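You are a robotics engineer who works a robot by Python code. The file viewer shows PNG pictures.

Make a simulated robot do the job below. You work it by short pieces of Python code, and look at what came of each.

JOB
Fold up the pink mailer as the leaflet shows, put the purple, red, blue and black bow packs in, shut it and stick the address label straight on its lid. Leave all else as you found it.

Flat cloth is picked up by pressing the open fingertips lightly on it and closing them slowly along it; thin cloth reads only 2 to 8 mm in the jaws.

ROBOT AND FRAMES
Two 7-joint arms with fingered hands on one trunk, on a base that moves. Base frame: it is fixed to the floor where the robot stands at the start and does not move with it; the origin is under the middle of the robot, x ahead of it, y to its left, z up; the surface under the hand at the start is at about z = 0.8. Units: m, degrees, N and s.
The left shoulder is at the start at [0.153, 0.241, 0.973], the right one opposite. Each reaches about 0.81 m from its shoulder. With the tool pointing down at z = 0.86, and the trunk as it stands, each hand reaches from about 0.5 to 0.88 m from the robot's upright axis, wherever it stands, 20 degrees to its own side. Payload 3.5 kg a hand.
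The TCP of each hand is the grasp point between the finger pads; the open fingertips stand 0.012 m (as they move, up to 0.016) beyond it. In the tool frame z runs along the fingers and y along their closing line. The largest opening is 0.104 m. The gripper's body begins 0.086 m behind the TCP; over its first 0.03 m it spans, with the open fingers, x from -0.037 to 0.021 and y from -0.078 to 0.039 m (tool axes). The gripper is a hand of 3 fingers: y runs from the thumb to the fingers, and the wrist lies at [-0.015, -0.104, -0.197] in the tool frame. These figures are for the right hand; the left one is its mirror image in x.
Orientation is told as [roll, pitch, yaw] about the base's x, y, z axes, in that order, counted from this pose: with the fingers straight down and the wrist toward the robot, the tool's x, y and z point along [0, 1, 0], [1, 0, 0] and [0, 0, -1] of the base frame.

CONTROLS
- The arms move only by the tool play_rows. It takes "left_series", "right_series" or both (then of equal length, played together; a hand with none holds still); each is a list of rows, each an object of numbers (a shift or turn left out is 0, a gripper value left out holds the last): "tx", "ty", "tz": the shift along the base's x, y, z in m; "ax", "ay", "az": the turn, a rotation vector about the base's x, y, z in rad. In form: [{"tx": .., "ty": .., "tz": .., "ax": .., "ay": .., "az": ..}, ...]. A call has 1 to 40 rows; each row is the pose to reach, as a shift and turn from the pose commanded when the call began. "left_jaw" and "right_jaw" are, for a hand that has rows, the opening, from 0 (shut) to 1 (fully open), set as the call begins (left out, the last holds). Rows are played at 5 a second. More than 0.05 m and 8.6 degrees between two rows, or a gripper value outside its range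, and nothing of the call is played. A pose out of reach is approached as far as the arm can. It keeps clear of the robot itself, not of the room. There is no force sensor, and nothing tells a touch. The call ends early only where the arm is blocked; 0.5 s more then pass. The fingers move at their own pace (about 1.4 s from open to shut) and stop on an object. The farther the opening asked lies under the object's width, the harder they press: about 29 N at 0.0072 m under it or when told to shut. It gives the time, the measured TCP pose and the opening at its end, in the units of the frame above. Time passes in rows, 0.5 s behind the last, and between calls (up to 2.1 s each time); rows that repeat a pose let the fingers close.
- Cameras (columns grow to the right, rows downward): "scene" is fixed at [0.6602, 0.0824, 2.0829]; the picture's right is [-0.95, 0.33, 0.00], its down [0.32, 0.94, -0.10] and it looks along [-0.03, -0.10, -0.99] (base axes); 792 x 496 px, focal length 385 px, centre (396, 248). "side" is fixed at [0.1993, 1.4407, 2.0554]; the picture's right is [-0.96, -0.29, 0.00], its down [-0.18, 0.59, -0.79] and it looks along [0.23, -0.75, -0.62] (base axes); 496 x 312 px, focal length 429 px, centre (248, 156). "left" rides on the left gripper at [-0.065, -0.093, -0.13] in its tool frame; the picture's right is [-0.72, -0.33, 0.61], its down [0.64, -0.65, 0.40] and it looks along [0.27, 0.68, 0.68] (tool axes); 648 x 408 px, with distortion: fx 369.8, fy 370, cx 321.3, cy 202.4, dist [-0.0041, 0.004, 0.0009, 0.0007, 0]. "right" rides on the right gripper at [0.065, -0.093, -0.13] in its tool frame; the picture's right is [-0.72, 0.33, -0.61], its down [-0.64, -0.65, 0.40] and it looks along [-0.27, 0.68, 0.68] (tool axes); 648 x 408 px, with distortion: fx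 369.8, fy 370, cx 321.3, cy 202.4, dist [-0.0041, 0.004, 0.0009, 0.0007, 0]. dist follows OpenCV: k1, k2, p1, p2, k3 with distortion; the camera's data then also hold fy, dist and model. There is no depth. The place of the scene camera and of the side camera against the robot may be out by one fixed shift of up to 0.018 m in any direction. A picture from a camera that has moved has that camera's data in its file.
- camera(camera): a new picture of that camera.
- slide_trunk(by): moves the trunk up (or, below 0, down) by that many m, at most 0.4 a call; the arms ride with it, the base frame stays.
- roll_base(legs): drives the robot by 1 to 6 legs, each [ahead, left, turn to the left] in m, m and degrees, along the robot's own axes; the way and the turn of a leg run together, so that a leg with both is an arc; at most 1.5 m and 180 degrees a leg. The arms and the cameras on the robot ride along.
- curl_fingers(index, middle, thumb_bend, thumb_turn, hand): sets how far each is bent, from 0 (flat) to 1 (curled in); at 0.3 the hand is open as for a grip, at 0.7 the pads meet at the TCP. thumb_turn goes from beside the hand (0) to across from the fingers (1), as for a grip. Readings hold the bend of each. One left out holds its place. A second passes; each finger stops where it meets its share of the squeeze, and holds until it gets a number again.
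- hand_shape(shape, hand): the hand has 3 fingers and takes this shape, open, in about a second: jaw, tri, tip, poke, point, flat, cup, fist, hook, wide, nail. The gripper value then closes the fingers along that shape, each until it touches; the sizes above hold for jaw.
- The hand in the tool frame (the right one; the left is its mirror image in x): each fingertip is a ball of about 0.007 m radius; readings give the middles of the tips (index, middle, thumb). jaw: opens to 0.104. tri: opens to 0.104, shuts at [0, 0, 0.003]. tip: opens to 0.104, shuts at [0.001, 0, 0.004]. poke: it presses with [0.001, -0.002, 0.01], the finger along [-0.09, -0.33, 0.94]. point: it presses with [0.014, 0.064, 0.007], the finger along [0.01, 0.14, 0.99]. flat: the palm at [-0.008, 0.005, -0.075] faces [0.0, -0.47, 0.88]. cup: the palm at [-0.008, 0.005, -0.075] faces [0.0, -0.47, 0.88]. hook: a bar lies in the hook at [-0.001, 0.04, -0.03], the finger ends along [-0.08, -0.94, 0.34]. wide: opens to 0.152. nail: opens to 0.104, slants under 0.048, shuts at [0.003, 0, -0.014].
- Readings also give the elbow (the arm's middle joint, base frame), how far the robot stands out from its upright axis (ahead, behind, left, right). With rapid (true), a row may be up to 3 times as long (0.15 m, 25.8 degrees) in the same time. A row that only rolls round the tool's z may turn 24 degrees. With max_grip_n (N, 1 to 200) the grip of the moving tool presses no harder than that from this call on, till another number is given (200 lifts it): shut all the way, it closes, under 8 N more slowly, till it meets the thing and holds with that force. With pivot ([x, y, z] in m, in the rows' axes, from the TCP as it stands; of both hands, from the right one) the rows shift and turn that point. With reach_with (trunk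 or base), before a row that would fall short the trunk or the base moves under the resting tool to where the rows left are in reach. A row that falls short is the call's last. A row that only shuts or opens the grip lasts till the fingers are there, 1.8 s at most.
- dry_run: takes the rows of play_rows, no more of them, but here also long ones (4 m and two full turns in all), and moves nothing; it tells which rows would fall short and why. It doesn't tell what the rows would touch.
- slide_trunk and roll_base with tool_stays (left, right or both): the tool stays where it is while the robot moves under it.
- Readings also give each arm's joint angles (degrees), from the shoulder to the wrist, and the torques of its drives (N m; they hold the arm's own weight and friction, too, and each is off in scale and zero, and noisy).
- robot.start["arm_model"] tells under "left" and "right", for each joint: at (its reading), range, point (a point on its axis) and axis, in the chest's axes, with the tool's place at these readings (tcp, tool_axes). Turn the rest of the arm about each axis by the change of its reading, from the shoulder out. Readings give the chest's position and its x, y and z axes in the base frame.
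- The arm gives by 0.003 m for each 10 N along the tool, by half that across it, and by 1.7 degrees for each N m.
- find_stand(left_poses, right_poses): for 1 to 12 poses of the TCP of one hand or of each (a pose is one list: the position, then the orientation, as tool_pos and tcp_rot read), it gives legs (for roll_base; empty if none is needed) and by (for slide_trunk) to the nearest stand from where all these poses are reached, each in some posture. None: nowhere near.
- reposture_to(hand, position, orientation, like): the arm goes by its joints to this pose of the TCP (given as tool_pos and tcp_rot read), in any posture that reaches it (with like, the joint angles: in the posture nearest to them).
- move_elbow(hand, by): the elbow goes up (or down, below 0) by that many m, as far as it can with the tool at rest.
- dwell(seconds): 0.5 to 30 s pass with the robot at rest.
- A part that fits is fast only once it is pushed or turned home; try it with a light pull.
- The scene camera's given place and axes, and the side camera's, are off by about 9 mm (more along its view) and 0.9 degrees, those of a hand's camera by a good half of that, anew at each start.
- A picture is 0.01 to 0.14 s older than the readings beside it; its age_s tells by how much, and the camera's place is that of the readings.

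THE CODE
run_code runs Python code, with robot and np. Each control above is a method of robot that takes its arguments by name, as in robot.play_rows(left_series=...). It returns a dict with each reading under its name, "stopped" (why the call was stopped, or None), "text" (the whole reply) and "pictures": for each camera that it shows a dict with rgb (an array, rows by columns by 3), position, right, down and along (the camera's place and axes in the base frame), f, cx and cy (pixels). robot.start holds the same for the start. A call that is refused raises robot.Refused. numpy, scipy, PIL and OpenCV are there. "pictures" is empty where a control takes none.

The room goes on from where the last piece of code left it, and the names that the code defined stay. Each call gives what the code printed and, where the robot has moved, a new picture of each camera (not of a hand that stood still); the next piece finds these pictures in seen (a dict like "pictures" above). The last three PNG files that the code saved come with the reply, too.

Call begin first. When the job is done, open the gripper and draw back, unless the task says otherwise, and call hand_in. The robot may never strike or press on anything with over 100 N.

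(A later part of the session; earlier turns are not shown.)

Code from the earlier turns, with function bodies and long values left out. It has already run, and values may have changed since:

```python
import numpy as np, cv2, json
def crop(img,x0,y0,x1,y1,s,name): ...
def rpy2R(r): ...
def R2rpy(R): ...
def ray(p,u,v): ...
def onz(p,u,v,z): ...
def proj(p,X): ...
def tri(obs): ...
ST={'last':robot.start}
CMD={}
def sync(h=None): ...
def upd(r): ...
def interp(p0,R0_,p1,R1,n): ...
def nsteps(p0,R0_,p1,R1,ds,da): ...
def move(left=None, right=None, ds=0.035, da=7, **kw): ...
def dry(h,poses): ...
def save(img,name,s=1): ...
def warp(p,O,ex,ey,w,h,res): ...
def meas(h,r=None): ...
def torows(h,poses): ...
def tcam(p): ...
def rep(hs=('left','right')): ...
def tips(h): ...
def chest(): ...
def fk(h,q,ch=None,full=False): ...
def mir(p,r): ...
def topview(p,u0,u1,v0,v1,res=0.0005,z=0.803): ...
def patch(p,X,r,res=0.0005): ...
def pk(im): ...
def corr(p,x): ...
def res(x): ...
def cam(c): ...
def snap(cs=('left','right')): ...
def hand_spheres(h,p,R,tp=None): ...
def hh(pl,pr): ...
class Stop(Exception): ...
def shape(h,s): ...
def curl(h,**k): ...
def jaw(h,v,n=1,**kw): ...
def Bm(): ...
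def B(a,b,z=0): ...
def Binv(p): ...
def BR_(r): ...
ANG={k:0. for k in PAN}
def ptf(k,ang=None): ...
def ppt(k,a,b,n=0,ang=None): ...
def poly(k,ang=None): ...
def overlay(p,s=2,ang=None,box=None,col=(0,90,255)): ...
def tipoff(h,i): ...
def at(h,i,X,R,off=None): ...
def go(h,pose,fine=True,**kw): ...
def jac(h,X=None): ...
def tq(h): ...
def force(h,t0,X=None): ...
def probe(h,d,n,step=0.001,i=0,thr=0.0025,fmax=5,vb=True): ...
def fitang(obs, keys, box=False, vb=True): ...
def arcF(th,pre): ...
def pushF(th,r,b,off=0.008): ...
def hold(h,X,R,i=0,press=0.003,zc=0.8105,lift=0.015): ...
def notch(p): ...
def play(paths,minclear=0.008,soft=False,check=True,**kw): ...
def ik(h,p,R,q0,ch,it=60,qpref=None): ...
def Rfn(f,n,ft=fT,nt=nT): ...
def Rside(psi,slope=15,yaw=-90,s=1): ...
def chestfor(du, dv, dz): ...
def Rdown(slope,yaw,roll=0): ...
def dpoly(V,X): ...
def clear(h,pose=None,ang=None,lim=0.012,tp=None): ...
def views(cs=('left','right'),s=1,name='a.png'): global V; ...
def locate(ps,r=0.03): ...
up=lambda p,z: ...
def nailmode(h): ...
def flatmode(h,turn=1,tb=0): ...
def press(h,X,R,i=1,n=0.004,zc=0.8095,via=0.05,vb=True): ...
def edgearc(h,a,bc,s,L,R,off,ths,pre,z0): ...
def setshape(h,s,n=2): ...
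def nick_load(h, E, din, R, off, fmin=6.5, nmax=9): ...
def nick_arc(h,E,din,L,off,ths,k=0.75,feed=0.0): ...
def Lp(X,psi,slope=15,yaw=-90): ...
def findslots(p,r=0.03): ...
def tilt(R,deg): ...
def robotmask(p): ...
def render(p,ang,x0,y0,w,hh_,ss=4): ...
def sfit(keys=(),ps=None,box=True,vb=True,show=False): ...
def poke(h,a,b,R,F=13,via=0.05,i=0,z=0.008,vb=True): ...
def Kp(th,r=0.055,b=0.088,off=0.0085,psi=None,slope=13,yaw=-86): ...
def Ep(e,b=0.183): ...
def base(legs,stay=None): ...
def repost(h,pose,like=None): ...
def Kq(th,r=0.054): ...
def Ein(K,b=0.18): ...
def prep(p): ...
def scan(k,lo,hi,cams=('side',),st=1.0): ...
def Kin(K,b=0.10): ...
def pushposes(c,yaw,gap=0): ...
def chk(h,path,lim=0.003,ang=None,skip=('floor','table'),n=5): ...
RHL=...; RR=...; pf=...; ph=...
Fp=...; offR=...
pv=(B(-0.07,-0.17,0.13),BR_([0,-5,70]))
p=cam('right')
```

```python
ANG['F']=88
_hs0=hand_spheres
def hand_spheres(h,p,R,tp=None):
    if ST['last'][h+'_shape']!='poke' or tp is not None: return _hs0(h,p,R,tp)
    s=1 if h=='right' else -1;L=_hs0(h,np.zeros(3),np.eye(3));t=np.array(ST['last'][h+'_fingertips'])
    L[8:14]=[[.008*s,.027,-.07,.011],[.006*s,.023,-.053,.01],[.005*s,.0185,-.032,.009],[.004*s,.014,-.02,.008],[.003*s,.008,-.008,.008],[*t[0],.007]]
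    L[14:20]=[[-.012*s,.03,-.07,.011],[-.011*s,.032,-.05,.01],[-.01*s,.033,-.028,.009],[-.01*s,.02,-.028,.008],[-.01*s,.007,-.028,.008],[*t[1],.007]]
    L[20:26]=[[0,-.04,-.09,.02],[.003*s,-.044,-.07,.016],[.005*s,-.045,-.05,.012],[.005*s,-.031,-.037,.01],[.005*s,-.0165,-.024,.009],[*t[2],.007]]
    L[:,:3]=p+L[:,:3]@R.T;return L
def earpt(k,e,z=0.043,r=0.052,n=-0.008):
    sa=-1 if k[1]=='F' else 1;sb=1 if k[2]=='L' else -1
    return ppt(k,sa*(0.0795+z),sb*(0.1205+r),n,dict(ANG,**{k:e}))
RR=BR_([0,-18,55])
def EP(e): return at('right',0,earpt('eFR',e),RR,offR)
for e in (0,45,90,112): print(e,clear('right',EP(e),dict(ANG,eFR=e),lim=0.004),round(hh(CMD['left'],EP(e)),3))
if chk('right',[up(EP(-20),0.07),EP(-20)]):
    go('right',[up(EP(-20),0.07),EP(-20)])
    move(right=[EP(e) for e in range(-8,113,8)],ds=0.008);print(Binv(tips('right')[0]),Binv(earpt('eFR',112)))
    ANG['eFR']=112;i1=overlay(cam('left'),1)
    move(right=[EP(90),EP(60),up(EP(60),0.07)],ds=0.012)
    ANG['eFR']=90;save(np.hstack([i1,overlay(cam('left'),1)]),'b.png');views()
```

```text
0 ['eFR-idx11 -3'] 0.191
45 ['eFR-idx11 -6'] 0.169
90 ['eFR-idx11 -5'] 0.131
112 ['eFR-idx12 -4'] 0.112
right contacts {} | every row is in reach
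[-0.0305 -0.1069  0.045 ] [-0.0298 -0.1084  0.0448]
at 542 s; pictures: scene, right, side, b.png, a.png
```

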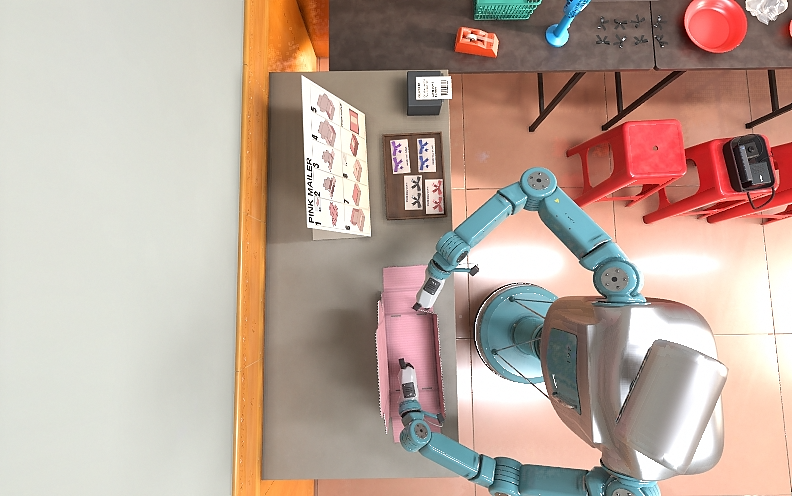

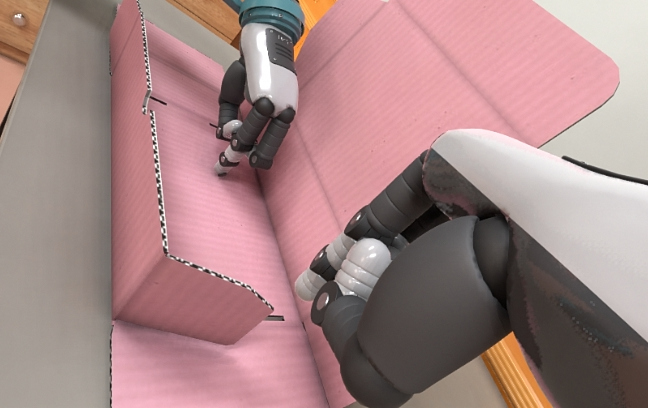

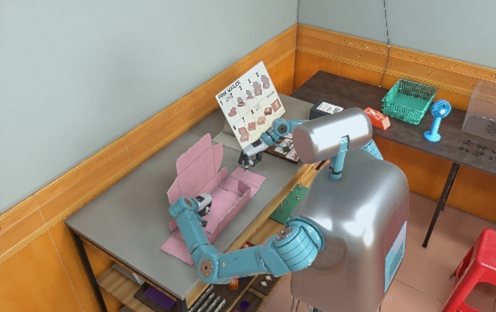

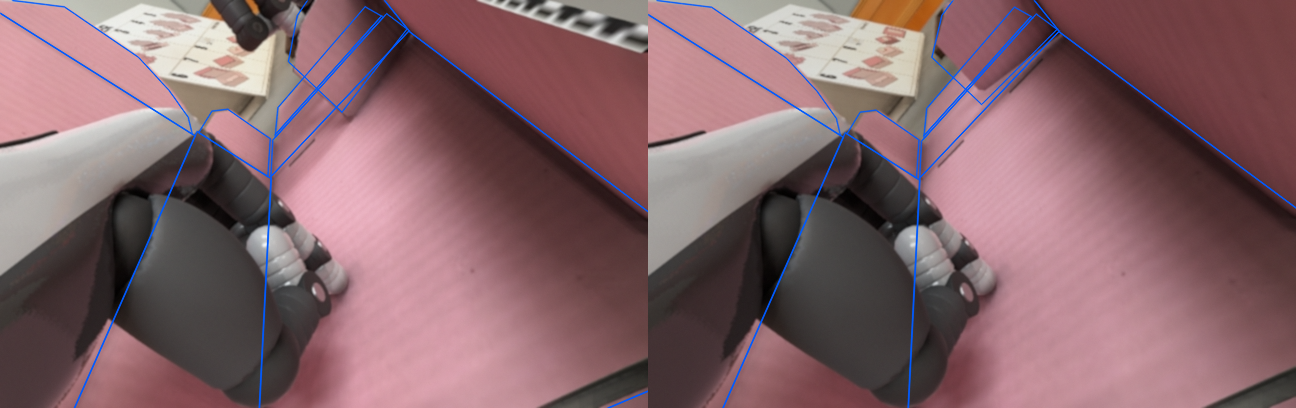

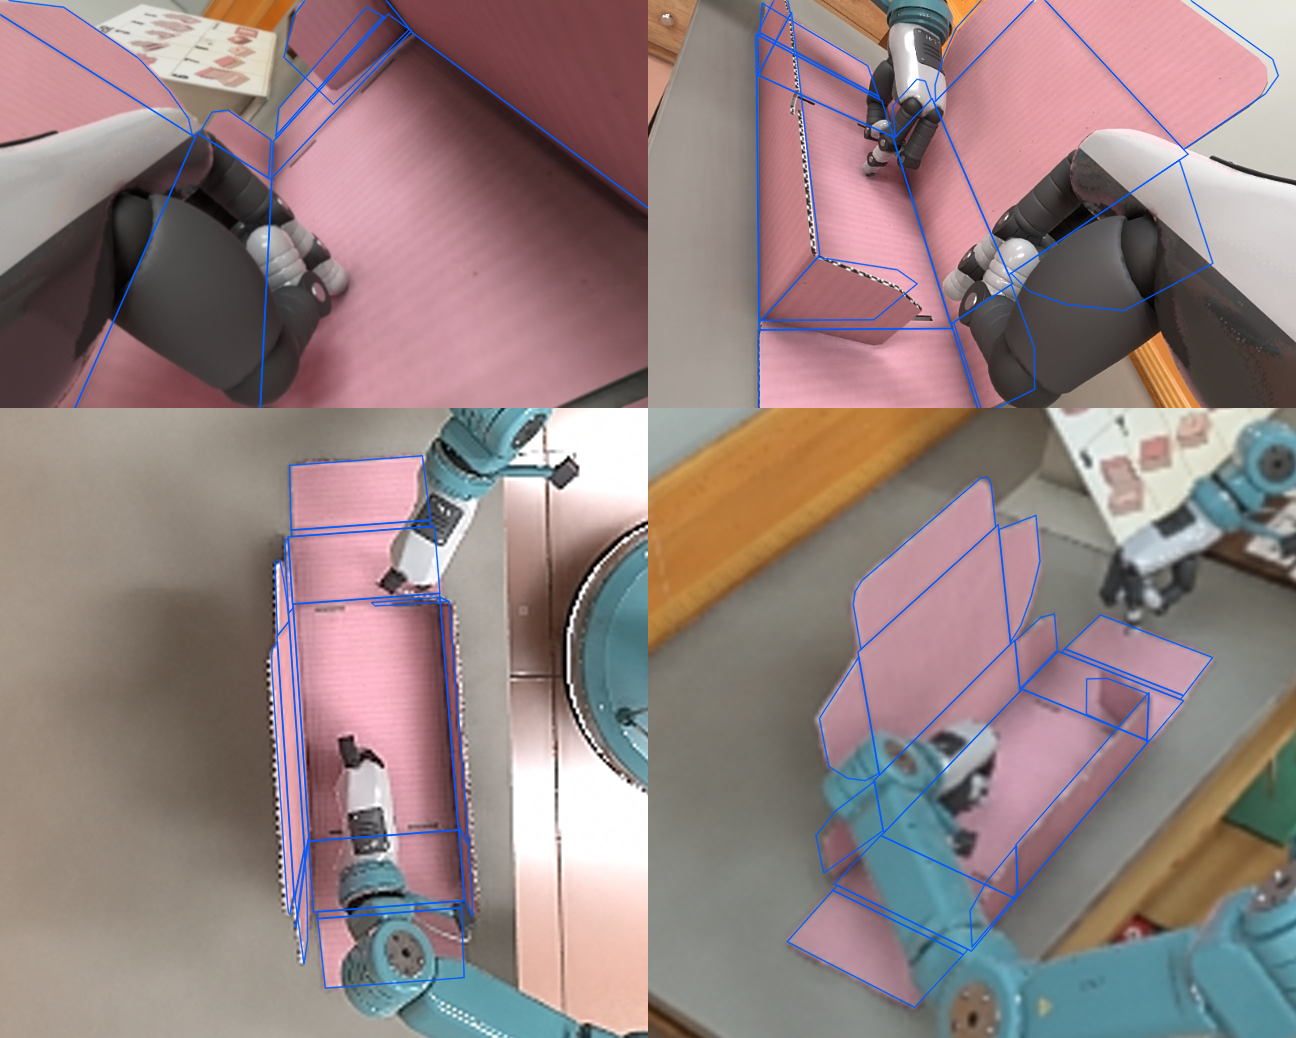

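```python
def earfit(k,p,u,v):
    sa=-1 if k[1]=='F' else 1;sb=1 if k[2]=='L' else -1
    fitang([(p,k,sa*0.134,sb*0.195,u,v)],[k])
earfit('eFR',V['right'],273,311)
for e in (125,133): print(e,clear('right',EP(e),dict(ANG,eFR=e),lim=0.004),round(hh(CMD['left'],EP(e)),3))
move(right=[EP(58)]);move(right=[EP(e) for e in range(69,134,8)],ds=0.008);print(Binv(tips('right')[0]),Binv(earpt('eFR',133)))
move(right=[EP(115),EP(95),EP(70),up(EP(70),0.07)],ds=0.012)
ANG['eFR']=90;p=cam('right');save(overlay(p,2),'a.png')
```

```text
{'eFR': np.float64(75.0)} {'c': array([0.5549, 0.4911, 0.8015]), 'yaw': np.float64(4.609134386591424)} res [ 0.2 -0. ]
125 ['eFR-idx12 -3'] 0.102
133 ['eFR-idx12 -3'] 0.097
[-0.0398 -0.0928  0.0443] [-0.0375 -0.0909  0.0445]
at 549 s; pictures: scene, right, side, a.png
```

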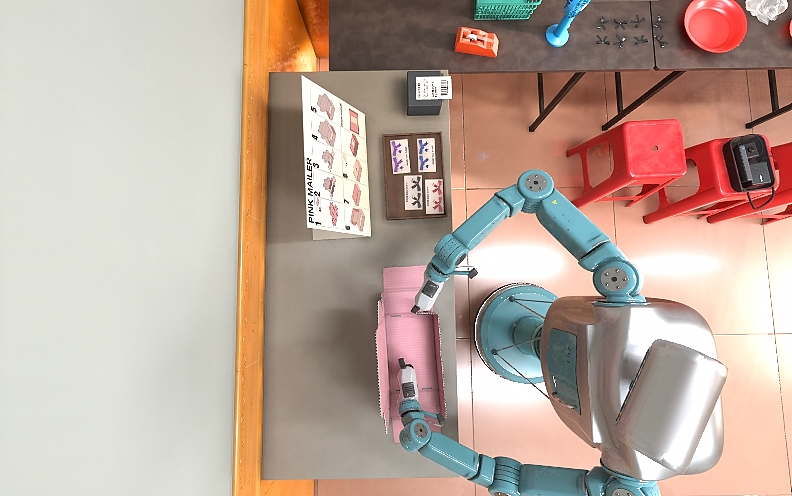

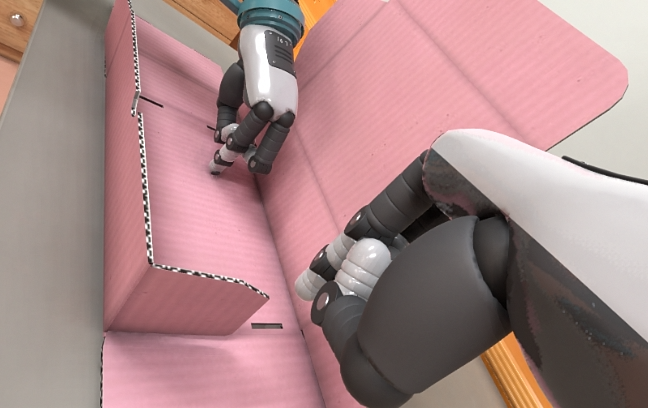

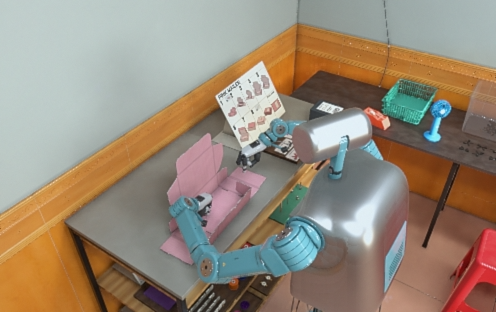

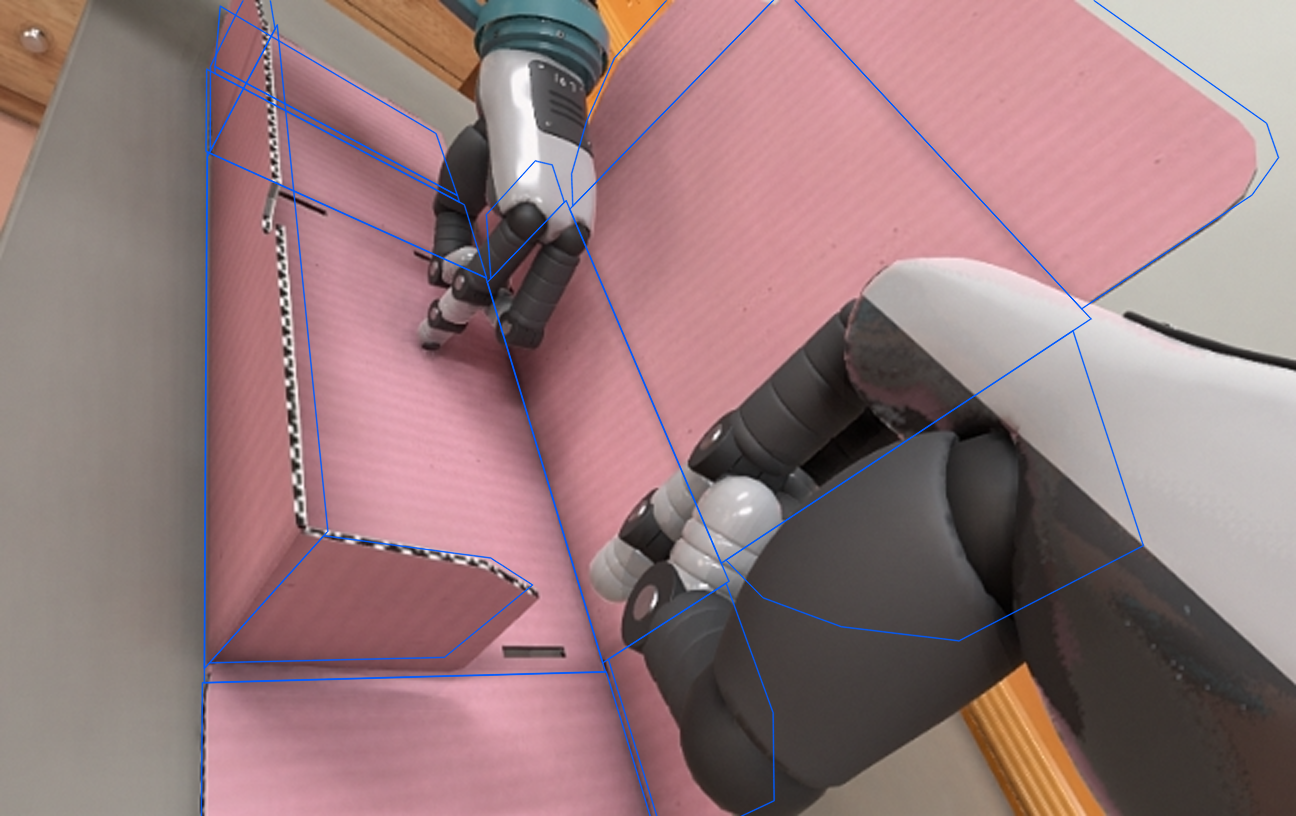

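```python
p=cam('right');ANG['F']=82
fitang([(p,'F',-.152,-.1205,150,263),(p,'F',-.152,-.0105,141,114),(p,'eFR',-.134,-.195,269,297)],['F','eFR'])
scan('K',75,100,st=0.5)
move(right=(B(-0.06,-0.27,0.16),BR_([0,-10,60])))
setshape('right','jaw');flatmode('right');r=curl('right',thumb_turn=1);MIDR=tipoff('right',1).copy();print(r['right_fingertips'])
def Rp(X,psi,slope=15,yaw=90): return at('right',1,X,Bm()@Rside(psi,slope,yaw,-1),MIDR)
def EB(e,yaw=None): return Rp(earpt('eKR',e,z=0.016,r=0.06),95,20,(76 if yaw is None else yaw))
for e in (0,30,60,90,120,135): print(e,clear('right',EB(e),dict(ANG,eKR=e),lim=0.004),round(hh(CMD['left'],EB(e)),3))
cp,cR=chest();q=np.array([55,25,-45,60,120,-80,10.])
for du,dv in ((0,0),(0.06,-0.03),(0.09,-0.03)):
    for e in (-15,135):
        q_,er=ik('right',*EB(e),q,(cp+[du,dv,0],cR));_,_,pts,_=fk('right',q_,(cp+[du,dv,0],cR),True);print(du,e,q_.round(),round(er,1),pts[5].round(3),pts[3].round(3))
```

```text
{'F': np.float64(83.8), 'eFR': np.float64(84.9)} {'c': array([0.5549, 0.4911, 0.8015]), 'yaw': np.float64(4.609134386591424)} res [ 1.9  1.2 -1.5 -3.6 -1.2  0.2]
scan K 88.0 cost 792.0 1786.0
right jaw [0.31, 0.3, 0.34, 0.97] [[0.0057, 0.0576, 0.0031], [-0.011, 0.059, 0.0039], [0.0005, -0.0592, 0.0023]]
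right [0.0, 0.0, 0.05, 0.75] [[0.0117, 0.0963, -0.0243], [-0.0116, 0.1059, -0.0195], [0.0363, -0.0793, -0.013]]
[[0.0117, 0.0963, -0.0243], [-0.0116, 0.1059, -0.0195], [0.0036, -0.0757, -0.0055]]
0 ['eKR-idx12 -6'] 0.191
30 ['eKR-idx13 -5'] 0.181
60 ['eKR-idx13 -2'] 0.161
90 ['eKR-mid19 0'] 0.133
120 ['eKR-mid19 0'] 0.102
135 ['eKR-mid19 -0'] 0.088
0 -15 [ 72.  23. -35.  11. 106. -93. -25.] 32.0 [0.584 0.074 0.931] [0.341 0.166 1.036]
0 135 [ 52.  30. -38.  55. 116. -83.  -5.] 0.0 [0.551 0.154 0.91 ] [0.277 0.131 0.964]
0.06 -15 [ 61.  29. -41.  33. 117. -93. -17.] 0.0 [0.629 0.067 0.908] [0.367 0.11  0.994]
0.06 135 [ 39.  36. -35.  79. 113. -74.   4.] 0.0 [0.551 0.154 0.91 ] [0.284 0.074 0.938]
0.09 -15 [ 52.  36. -38.  52. 119. -88. -10.] 0.0 [0.629 0.067 0.908] [0.357 0.077 0.973]
0.09 135 [ 33.  39. -33.  88. 113. -71.   6.] 0.0 [0.551 0.154 0.91 ] [0.289 0.059 0.934]
at 557 s; pictures: scene, right, side
```

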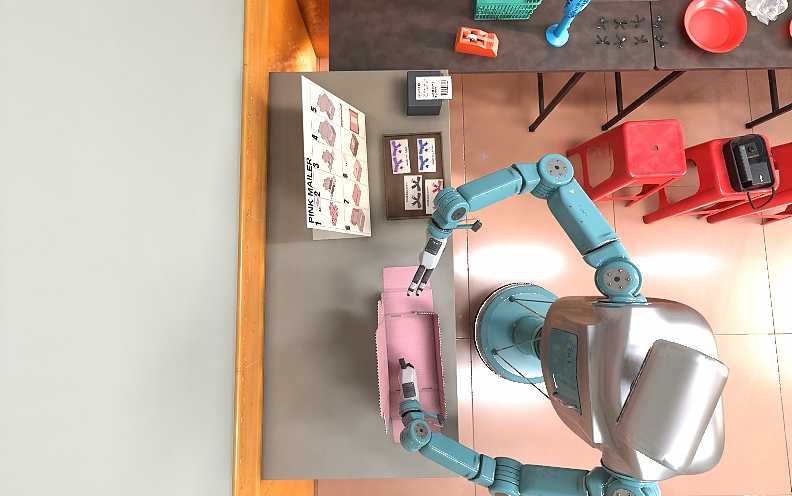

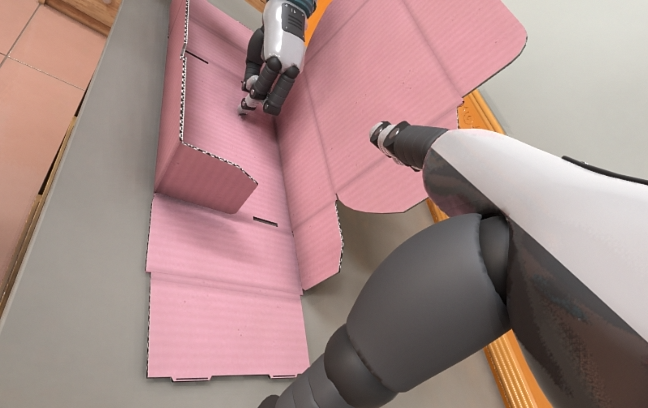

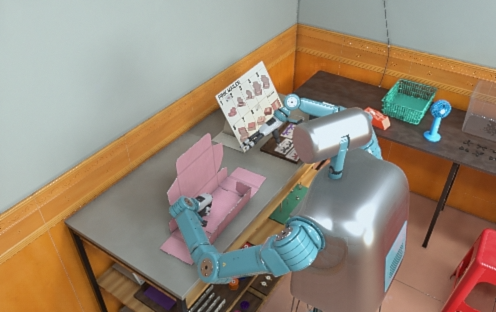

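```python
move(left=up(CMD['left'],0.02),ds=0.006)
base([[0.08,-0.03,0]],'both')
poke('left',0.018,0.04,RHL,F=10,via=0)
pre=Rp(B(0.10,-0.225,0.02),95,20,70)
path=[Rp(B(0.04,-0.25,0.10),140,22,70),Rp(B(0.09,-0.235,0.06),95,20,70),pre,EB(-12,70)]
if chk('right',path):
    go('right',path,ds=0.025)
    move(right=[EB(e,70+min(e,60)/6) for e in range(0,137,8)],ds=0.008);print(Binv(tips('right')[1]),Binv(earpt('eKR',136,z=0.016,r=0.06)))
    ANG['eKR']=136;i1=overlay(cam('left'),1)
    move(right=[EB(e,80) for e in (120,100,80)]+[Rp(B(0.02,-0.19,0.03),95,20,80)],ds=0.01)
    ANG['eKR']=90;scan('K',70,100,st=0.5);save(np.hstack([i1,overlay(cam('left'),1)]),'b.png');views()
```

```text
base [0.0732 0.4815] 0.6 []
poke [0.0181 0.0412 0.0083] [-0.0017 -0.001   0.003 ] [-3.7  0.8 14.4]
right contacts {(3, 'eKR-idx'): 0.0} | every row is in reach
[ 0.0279 -0.0827  0.0203] [ 0.0327 -0.0829  0.0176]
scan K 90.0 cost 815.0 2246.0
at 578 s; pictures: scene, right, side, b.png, a.png
```

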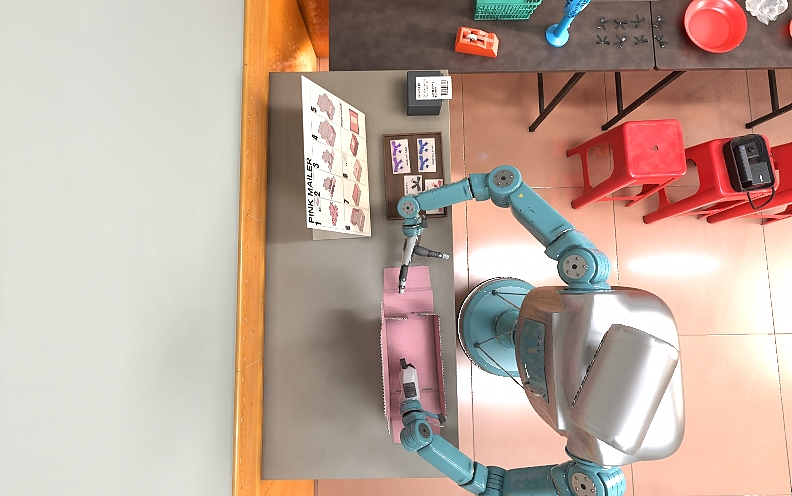

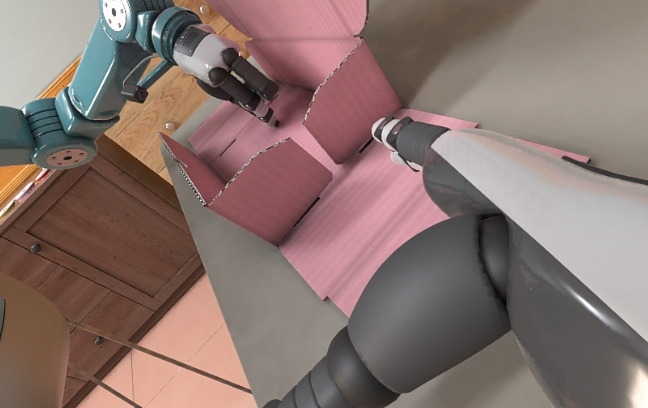

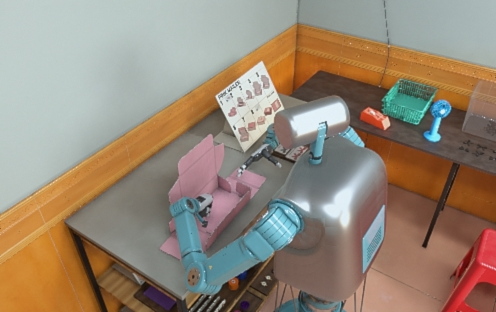

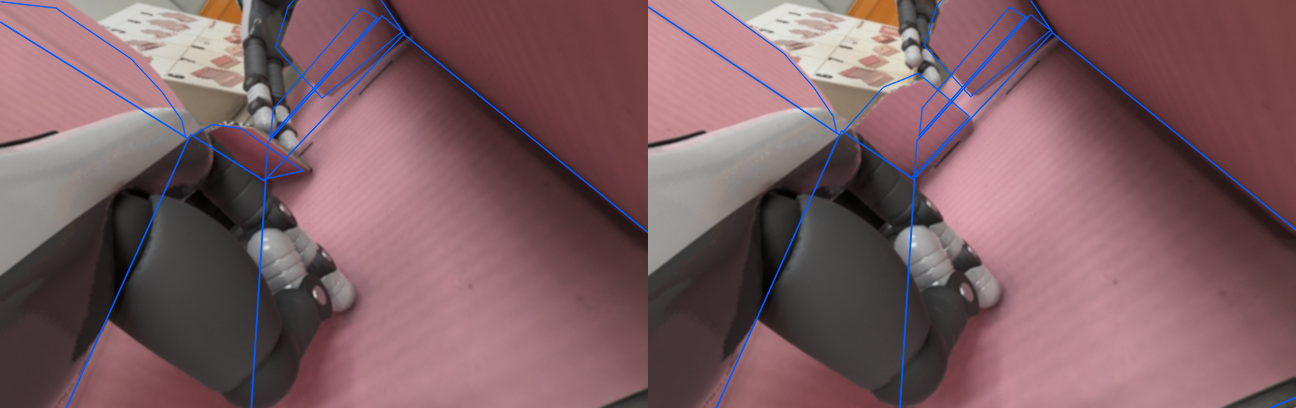

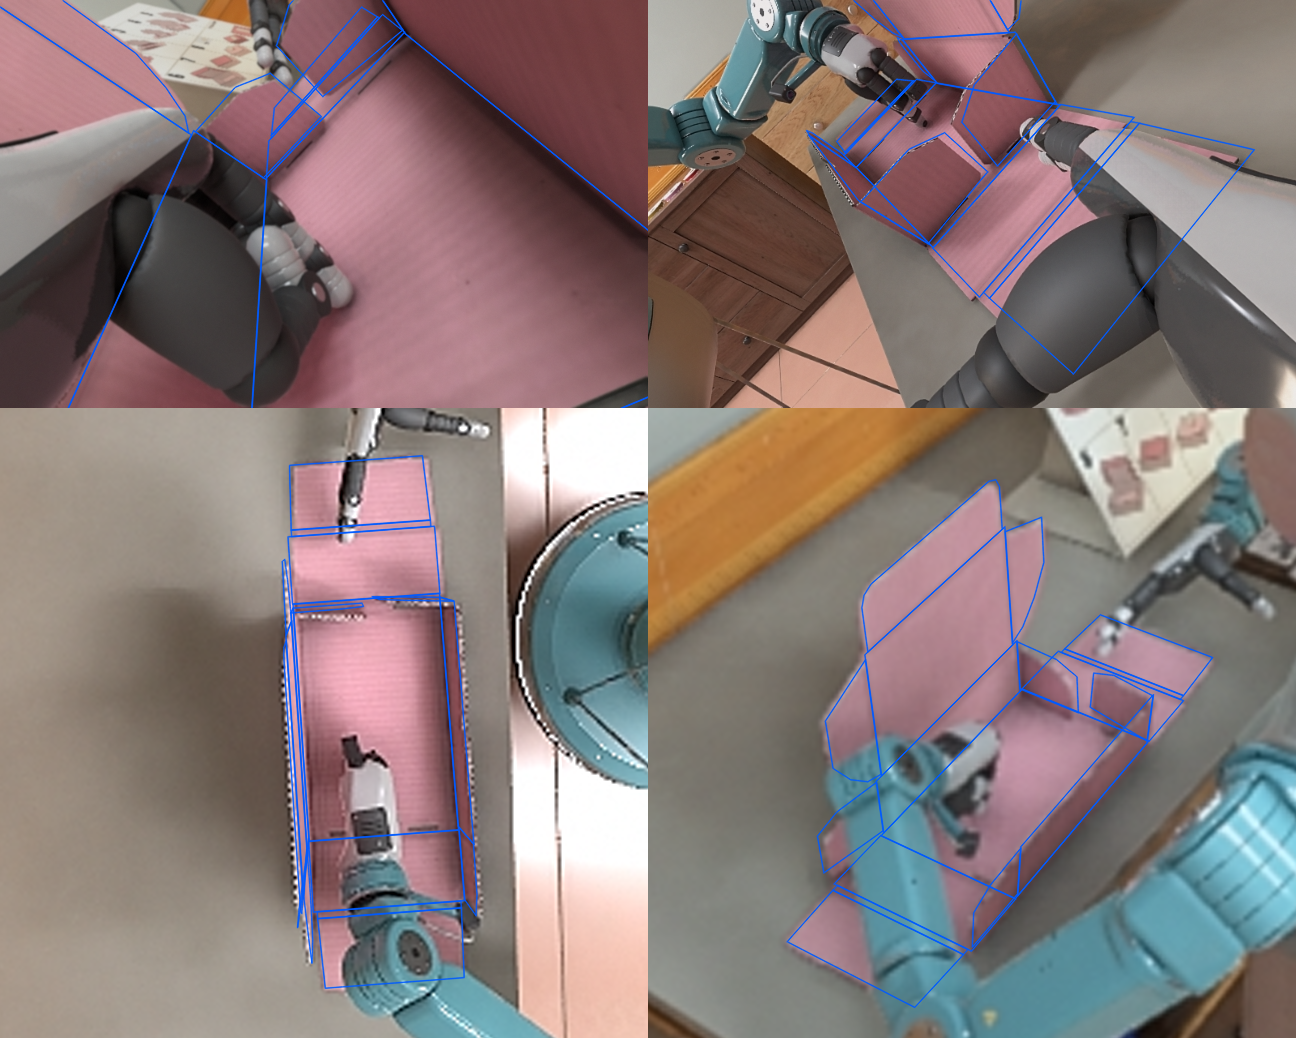

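```python
ANG['eKR']=95
pr=[Rp(B(0.0,-0.22,0.12),120,22,75),(B(-0.03,-0.26,0.17),BR_([0,-10,70]))]
pl=[up(CMD['left'],0.11),(B(-0.03,0.27,0.18),BR_([0,-10,-70]))]
if chk('right',pr) and chk('left',pl):
    move(left=up(CMD['left'],0.02),ds=0.006)
    move(left=pl,right=pr)
    setshape('right','poke');setshape('left','jaw');flatmode('left');r=curl('left',thumb_turn=1);MIDL=tipoff('left',1).copy();print(r['left_fingertips'])
    sfit();scan('K',75,100,st=0.5);views()
    RHR=BR_([0,-11,75]);ph=at('right',0,B(0.005,-0.02,0.008),RHR);chk('right',[up(ph,0.11),ph],lim=0.008)
```

```text
right contacts {} | every row is in reach
left contacts {} | every row is in reach
right poke [0.71, 0.93, 1.0, 1.0] [[0.0022, 0.0003, 0.0037], [-0.009, -0.0043, -0.0472], [0.0058, -0.0028, -0.0413]]
left jaw [0.32, 0.3, 0.3, 0.97] [[-0.0063, 0.0564, 0.0039], [0.0107, 0.0597, 0.0036], [-0.0001, -0.0603, 0.0015]]
left [0.0, 0.0, 0.08, 0.8] [[-0.0126, 0.0966, -0.025], [0.0112, 0.1057, -0.0192], [-0.029, -0.0773, -0.0092]]
[[-0.0126, 0.0966, -0.025], [0.0112, 0.1057, -0.0192], [-0.0019, -0.0778, -0.007]]
fit [0.553  0.4946 0.8015] 4.1 {}
scan K 90.0 cost 551.0 1674.0
right contacts {} | every row is in reach
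at 593 s; pictures: scene, right, left, side, a.png
```

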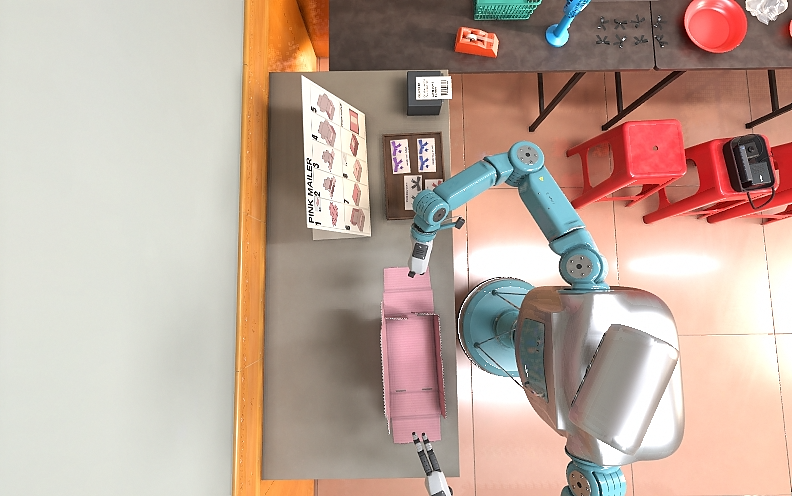

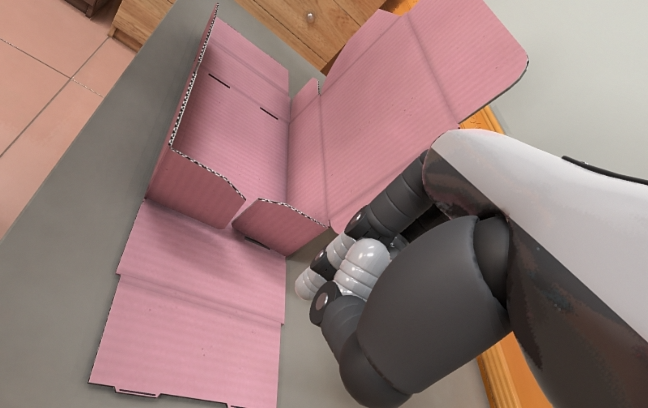

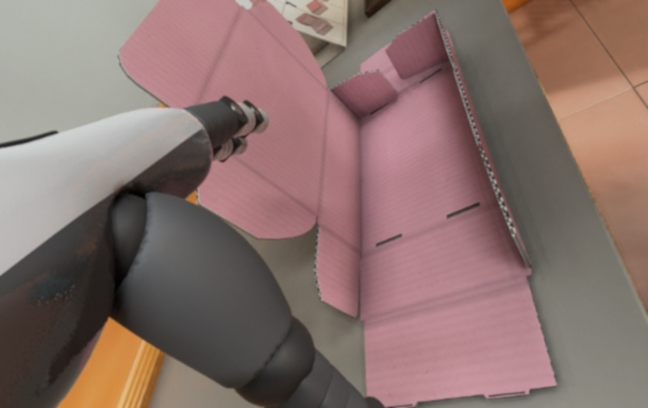

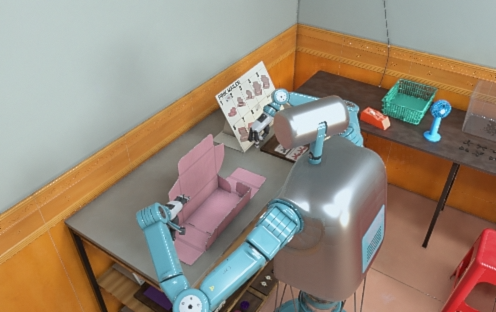

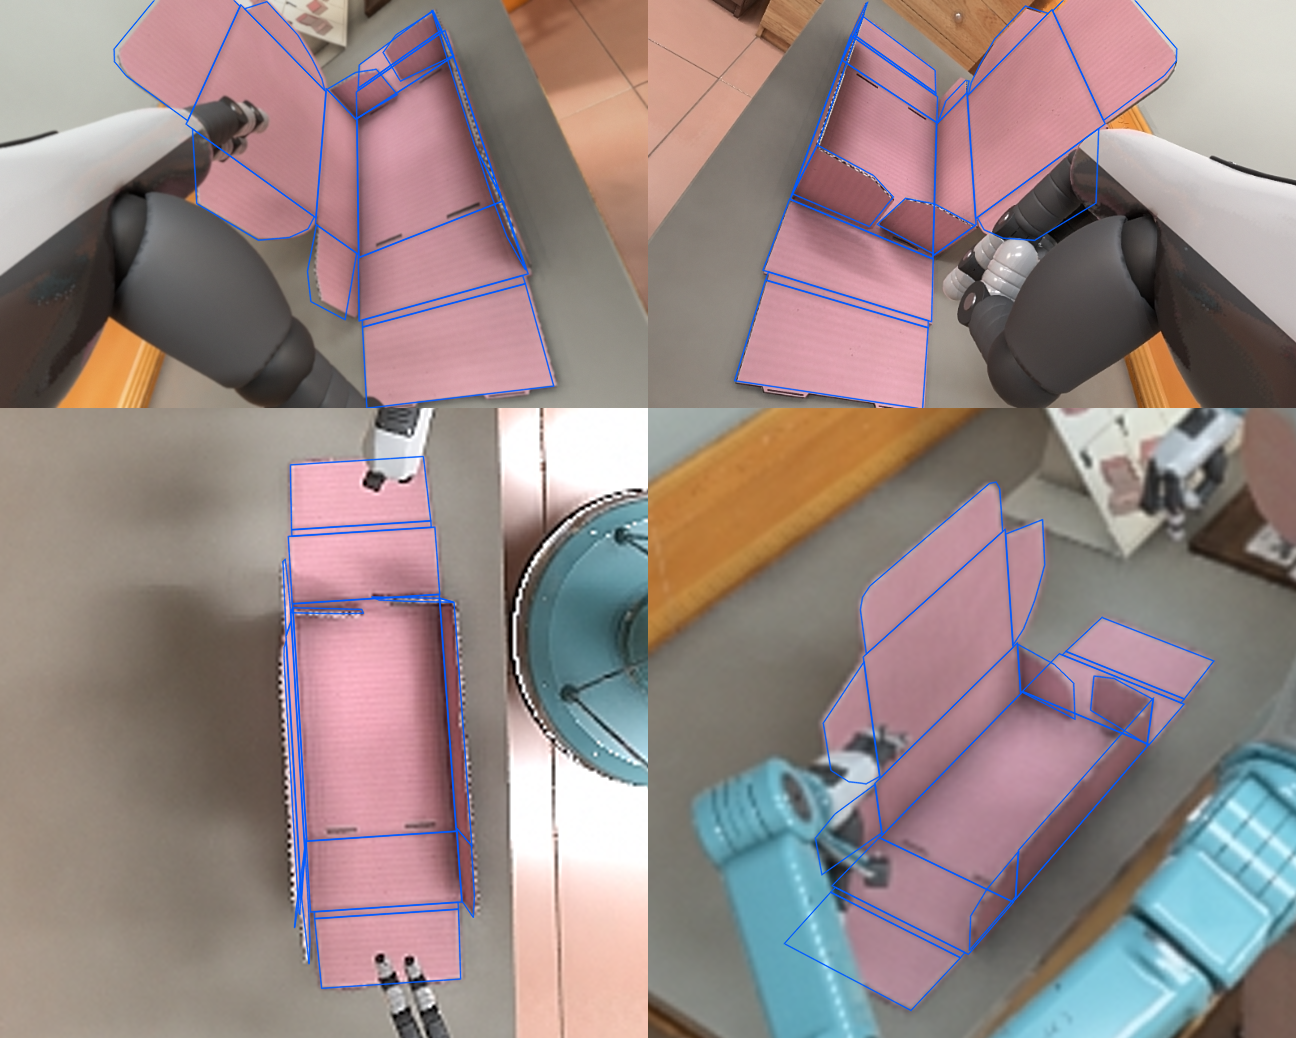

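```python
ANG['eKL']=-7
go('right',up(ph,0.11));poke('right',0.005,-0.02,RHR,F=10,via=0)
def EBL(e,yaw): return Lp(earpt('eKL',e,z=0.016,r=0.06),95,20,yaw)
def EFL(e,yaw): return Lp(earpt('eFL',e,z=0.016,r=0.06),90,20,yaw)
path=[Lp(B(0.06,0.25,0.10),130,22,-75),Lp(B(0.10,0.235,0.05),95,20,-75),Lp(B(0.11,0.225,0.02),95,20,-76),EBL(-20,-76)]
for e in (0,60,120,135): print(e,clear('left',EBL(e,-80),dict(ANG,eKL=e),lim=0.004),clear('left',EFL(e,-92),dict(ANG,eKL=92,eFL=e),lim=0.004),round(hh(EBL(e,-80),CMD['right']),3))
if chk('left',path):
    go('left',path,ds=0.025)
    move(left=[EBL(e,-78-min(max(e,0),60)/20) for e in range(-8,135,8)]+[EBL(134,-81)],ds=0.008);print(Binv(tips('left')[1]),Binv(earpt('eKL',134,z=0.016,r=0.06)))
    move(left=[EBL(e,-81) for e in (120,100,80)]+[Lp(B(0.02,0.22,0.03),95,20,-81)],ds=0.01)
    ANG['eKL']=92
    path=[Lp(B(-0.10,0.235,0.025),90,20,-88),EFL(-14,-90)]
    if chk('left',path):
        go('left',path,ds=0.02)
        move(left=[EFL(e,-92) for e in range(-2,135,8)],ds=0.008);print(Binv(tips('left')[1]),Binv(earpt('eFL',134,z=0.016,r=0.06)))
        move(left=[EFL(e,-92) for e in (120,100,80)]+[Lp(B(-0.02,0.21,0.04),90,20,-90)],ds=0.01)
        ANG['eFL']=92
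    scan('K',70,100,st=0.5);views()
```

```text
poke [ 0.0044 -0.0219  0.0071] [ 0.0022 -0.0015  0.0031] [-1.4 -0.7  8.9]
0 ['eKL-idx12 -8'] ['eFL-idx12 -2'] 0.174
60 ['eKL-idx13 -1'] ['eFL-mid19 0'] 0.141
120 ['eKL-mid19 0'] ['eFL-mid19 -0'] 0.081
135 ['eFL-thb23 2', 'eKL-mid19 0'] ['eFL-mid19 0'] 0.067
left contacts {(3, 'eKL-idx'): 1.0} | every row is in reach
[0.0413 0.0899 0.0062] [0.0308 0.0846 0.016 ]
left contacts {} | every row is in reach
[-0.0308  0.0861  0.0208] [-0.0328  0.0846  0.0211]
scan K 87.0 cost 280.0 1524.0
at 630 s; pictures: scene, right, left, side, a.png
```

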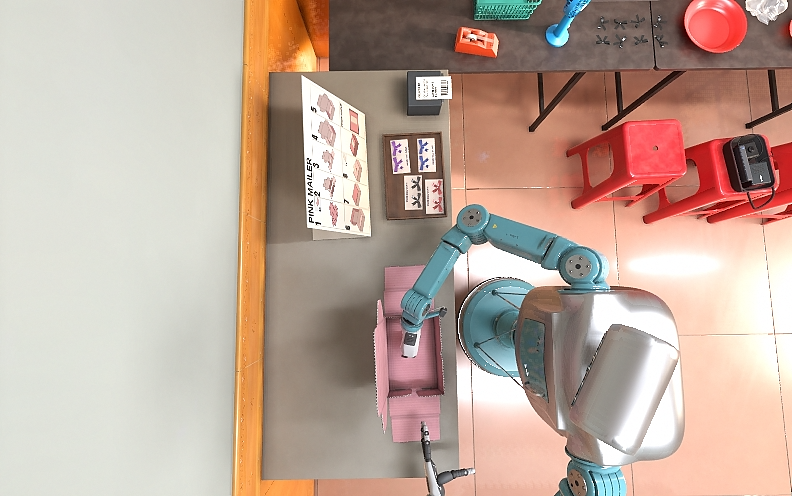

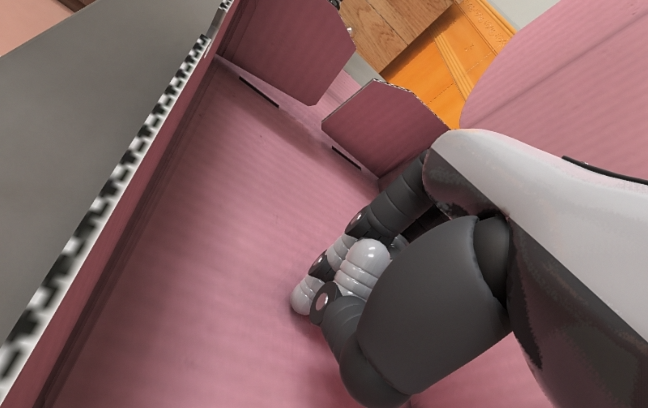

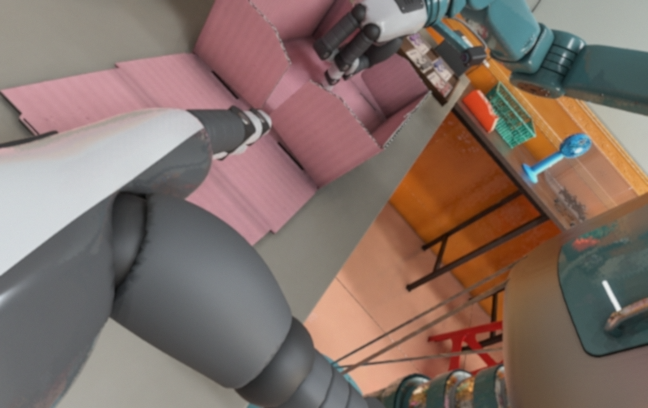

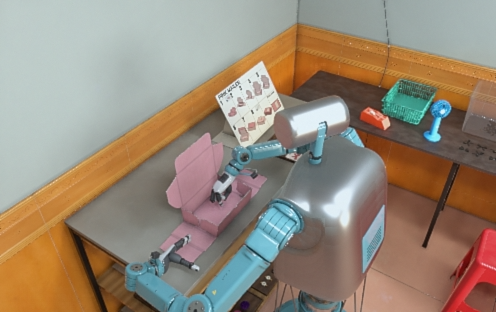

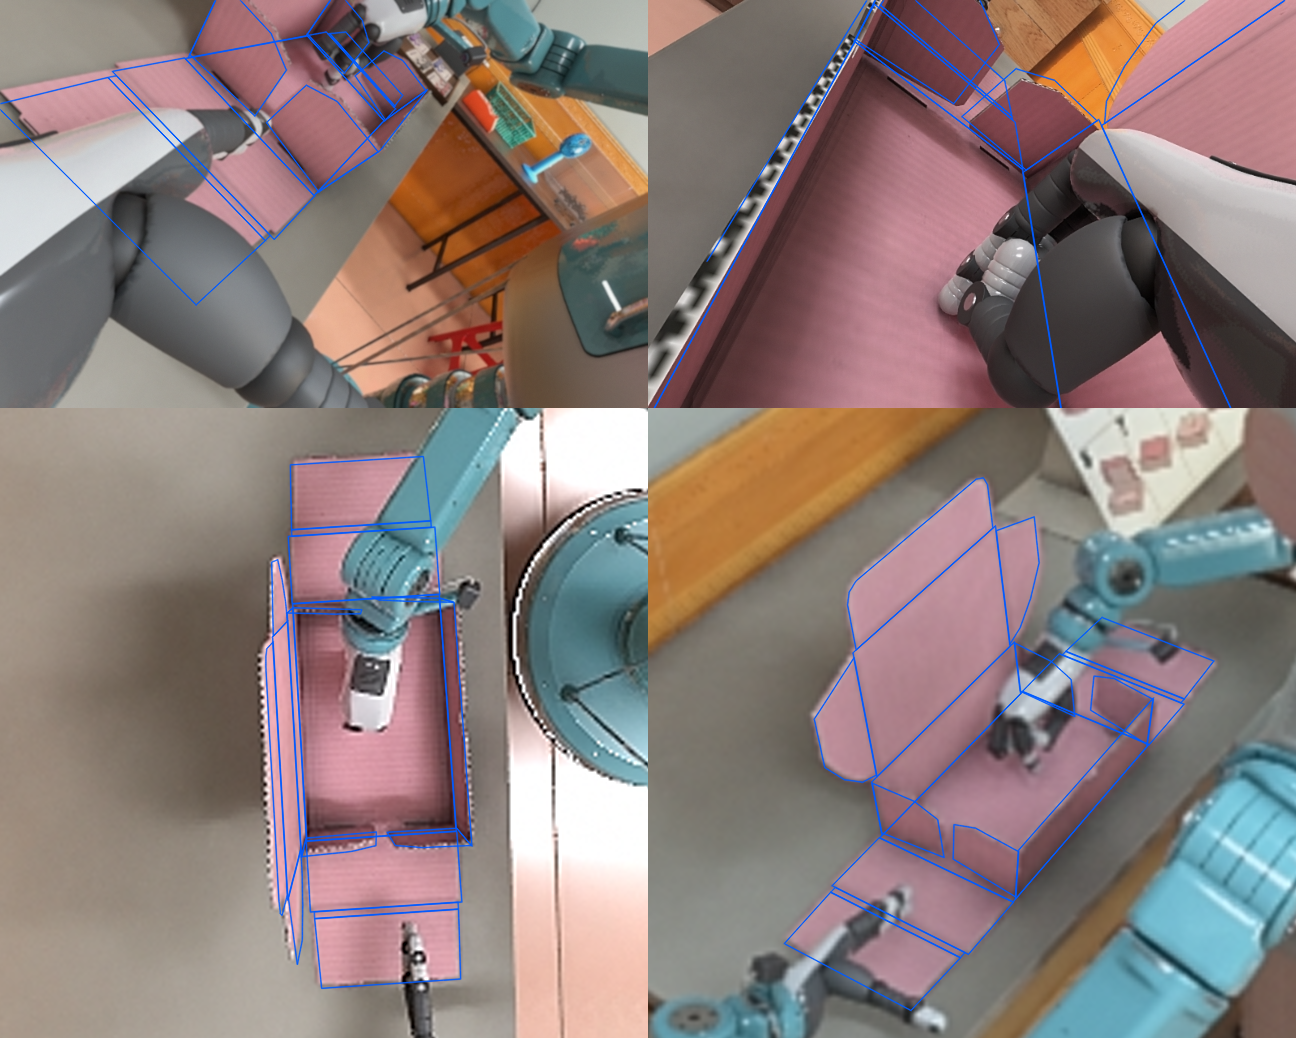

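```python
path=[Lp(B(-0.02,0.25,0.13),120,22,-88),(B(0,0.31,0.14),BR_([0,-10,-88]))]
if chk('left',path): move(left=path)
setshape('left','jaw');nailmode('left');OFFL=tipoff('left',2).copy()
move(right=up(CMD['right'],-0.003),ds=0.002)
sfit();sfit()
RL=BR_([0,-4,-90])
nick_load('left',(0.0,0.2745),(0,-1),RL,OFFL)
NICK=CMD['left'];ims=[]
for ths in ([2,4,6,8,10,12],[15,18,21,24,27],[30,33,36,39,42]):
    ps=nick_arc('left',(0.0,0.2745),(0,-1),0.074,OFFL,ths,k=0.5);print(clear('left',ps[-1],lim=0.004))
    play({'left':ps});print(Binv(tips('left')[2]),tipoff('left',2));ims.append(cam('left')['rgb'])
move(left=[(CMD['left'][0]+Bm()@[0,0.025,0.012],None),at('left',2,B(0.0,0.32,0.06),RL,OFFL)],ds=0.008)
ANG['TL']=7;ANG['IL']=7
save(np.vstack([np.hstack(ims[:2]),np.hstack([ims[2],overlay(cam('left'),1)])]),'a.png')
```

```text
left contacts {} | every row is in reach
left jaw [0.31, 0.3, 0.29, 0.97] [[-0.0065, 0.0578, 0.0029], [0.0113, 0.0591, 0.0045], [0.0003, -0.059, 0.0017]]
left [0.01, 0.07, 0.43, 1.0] [[-0.0117, 0.0962, -0.0248], [0.0111, 0.096, -0.0118], [-0.0015, -0.0246, -0.0151]]
fit [0.5544 0.4913 0.8015] 3.77 {}
fit [0.5544 0.4914 0.8015] 3.78 {}
[0.002  0.2828 0.0062] [-0.0015 -0.025  -0.0149] 1.4
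[0.0017 0.2814 0.0076] [-0.0022 -0.0265 -0.0154] 2.8
[0.0018 0.2824 0.007 ] [-0.0021 -0.0285 -0.0154] 4.1
[0.0021 0.2793 0.0055] [-0.0019 -0.0288 -0.0146] 6.0
[0.0011 0.2761 0.006 ] [-0.0019 -0.0288 -0.0146] 6.8
[]
[0.0033 0.273  0.0164] [-0.0004 -0.0295 -0.014 ]
[]
[0.0029 0.2703 0.0357] [-0.0007 -0.0311 -0.0146]
['eKL-mid19 -4']
[0.0019 0.2606 0.0488] [-0.0021 -0.0327 -0.013 ]
at 659 s; pictures: scene, left, side, a.png
```

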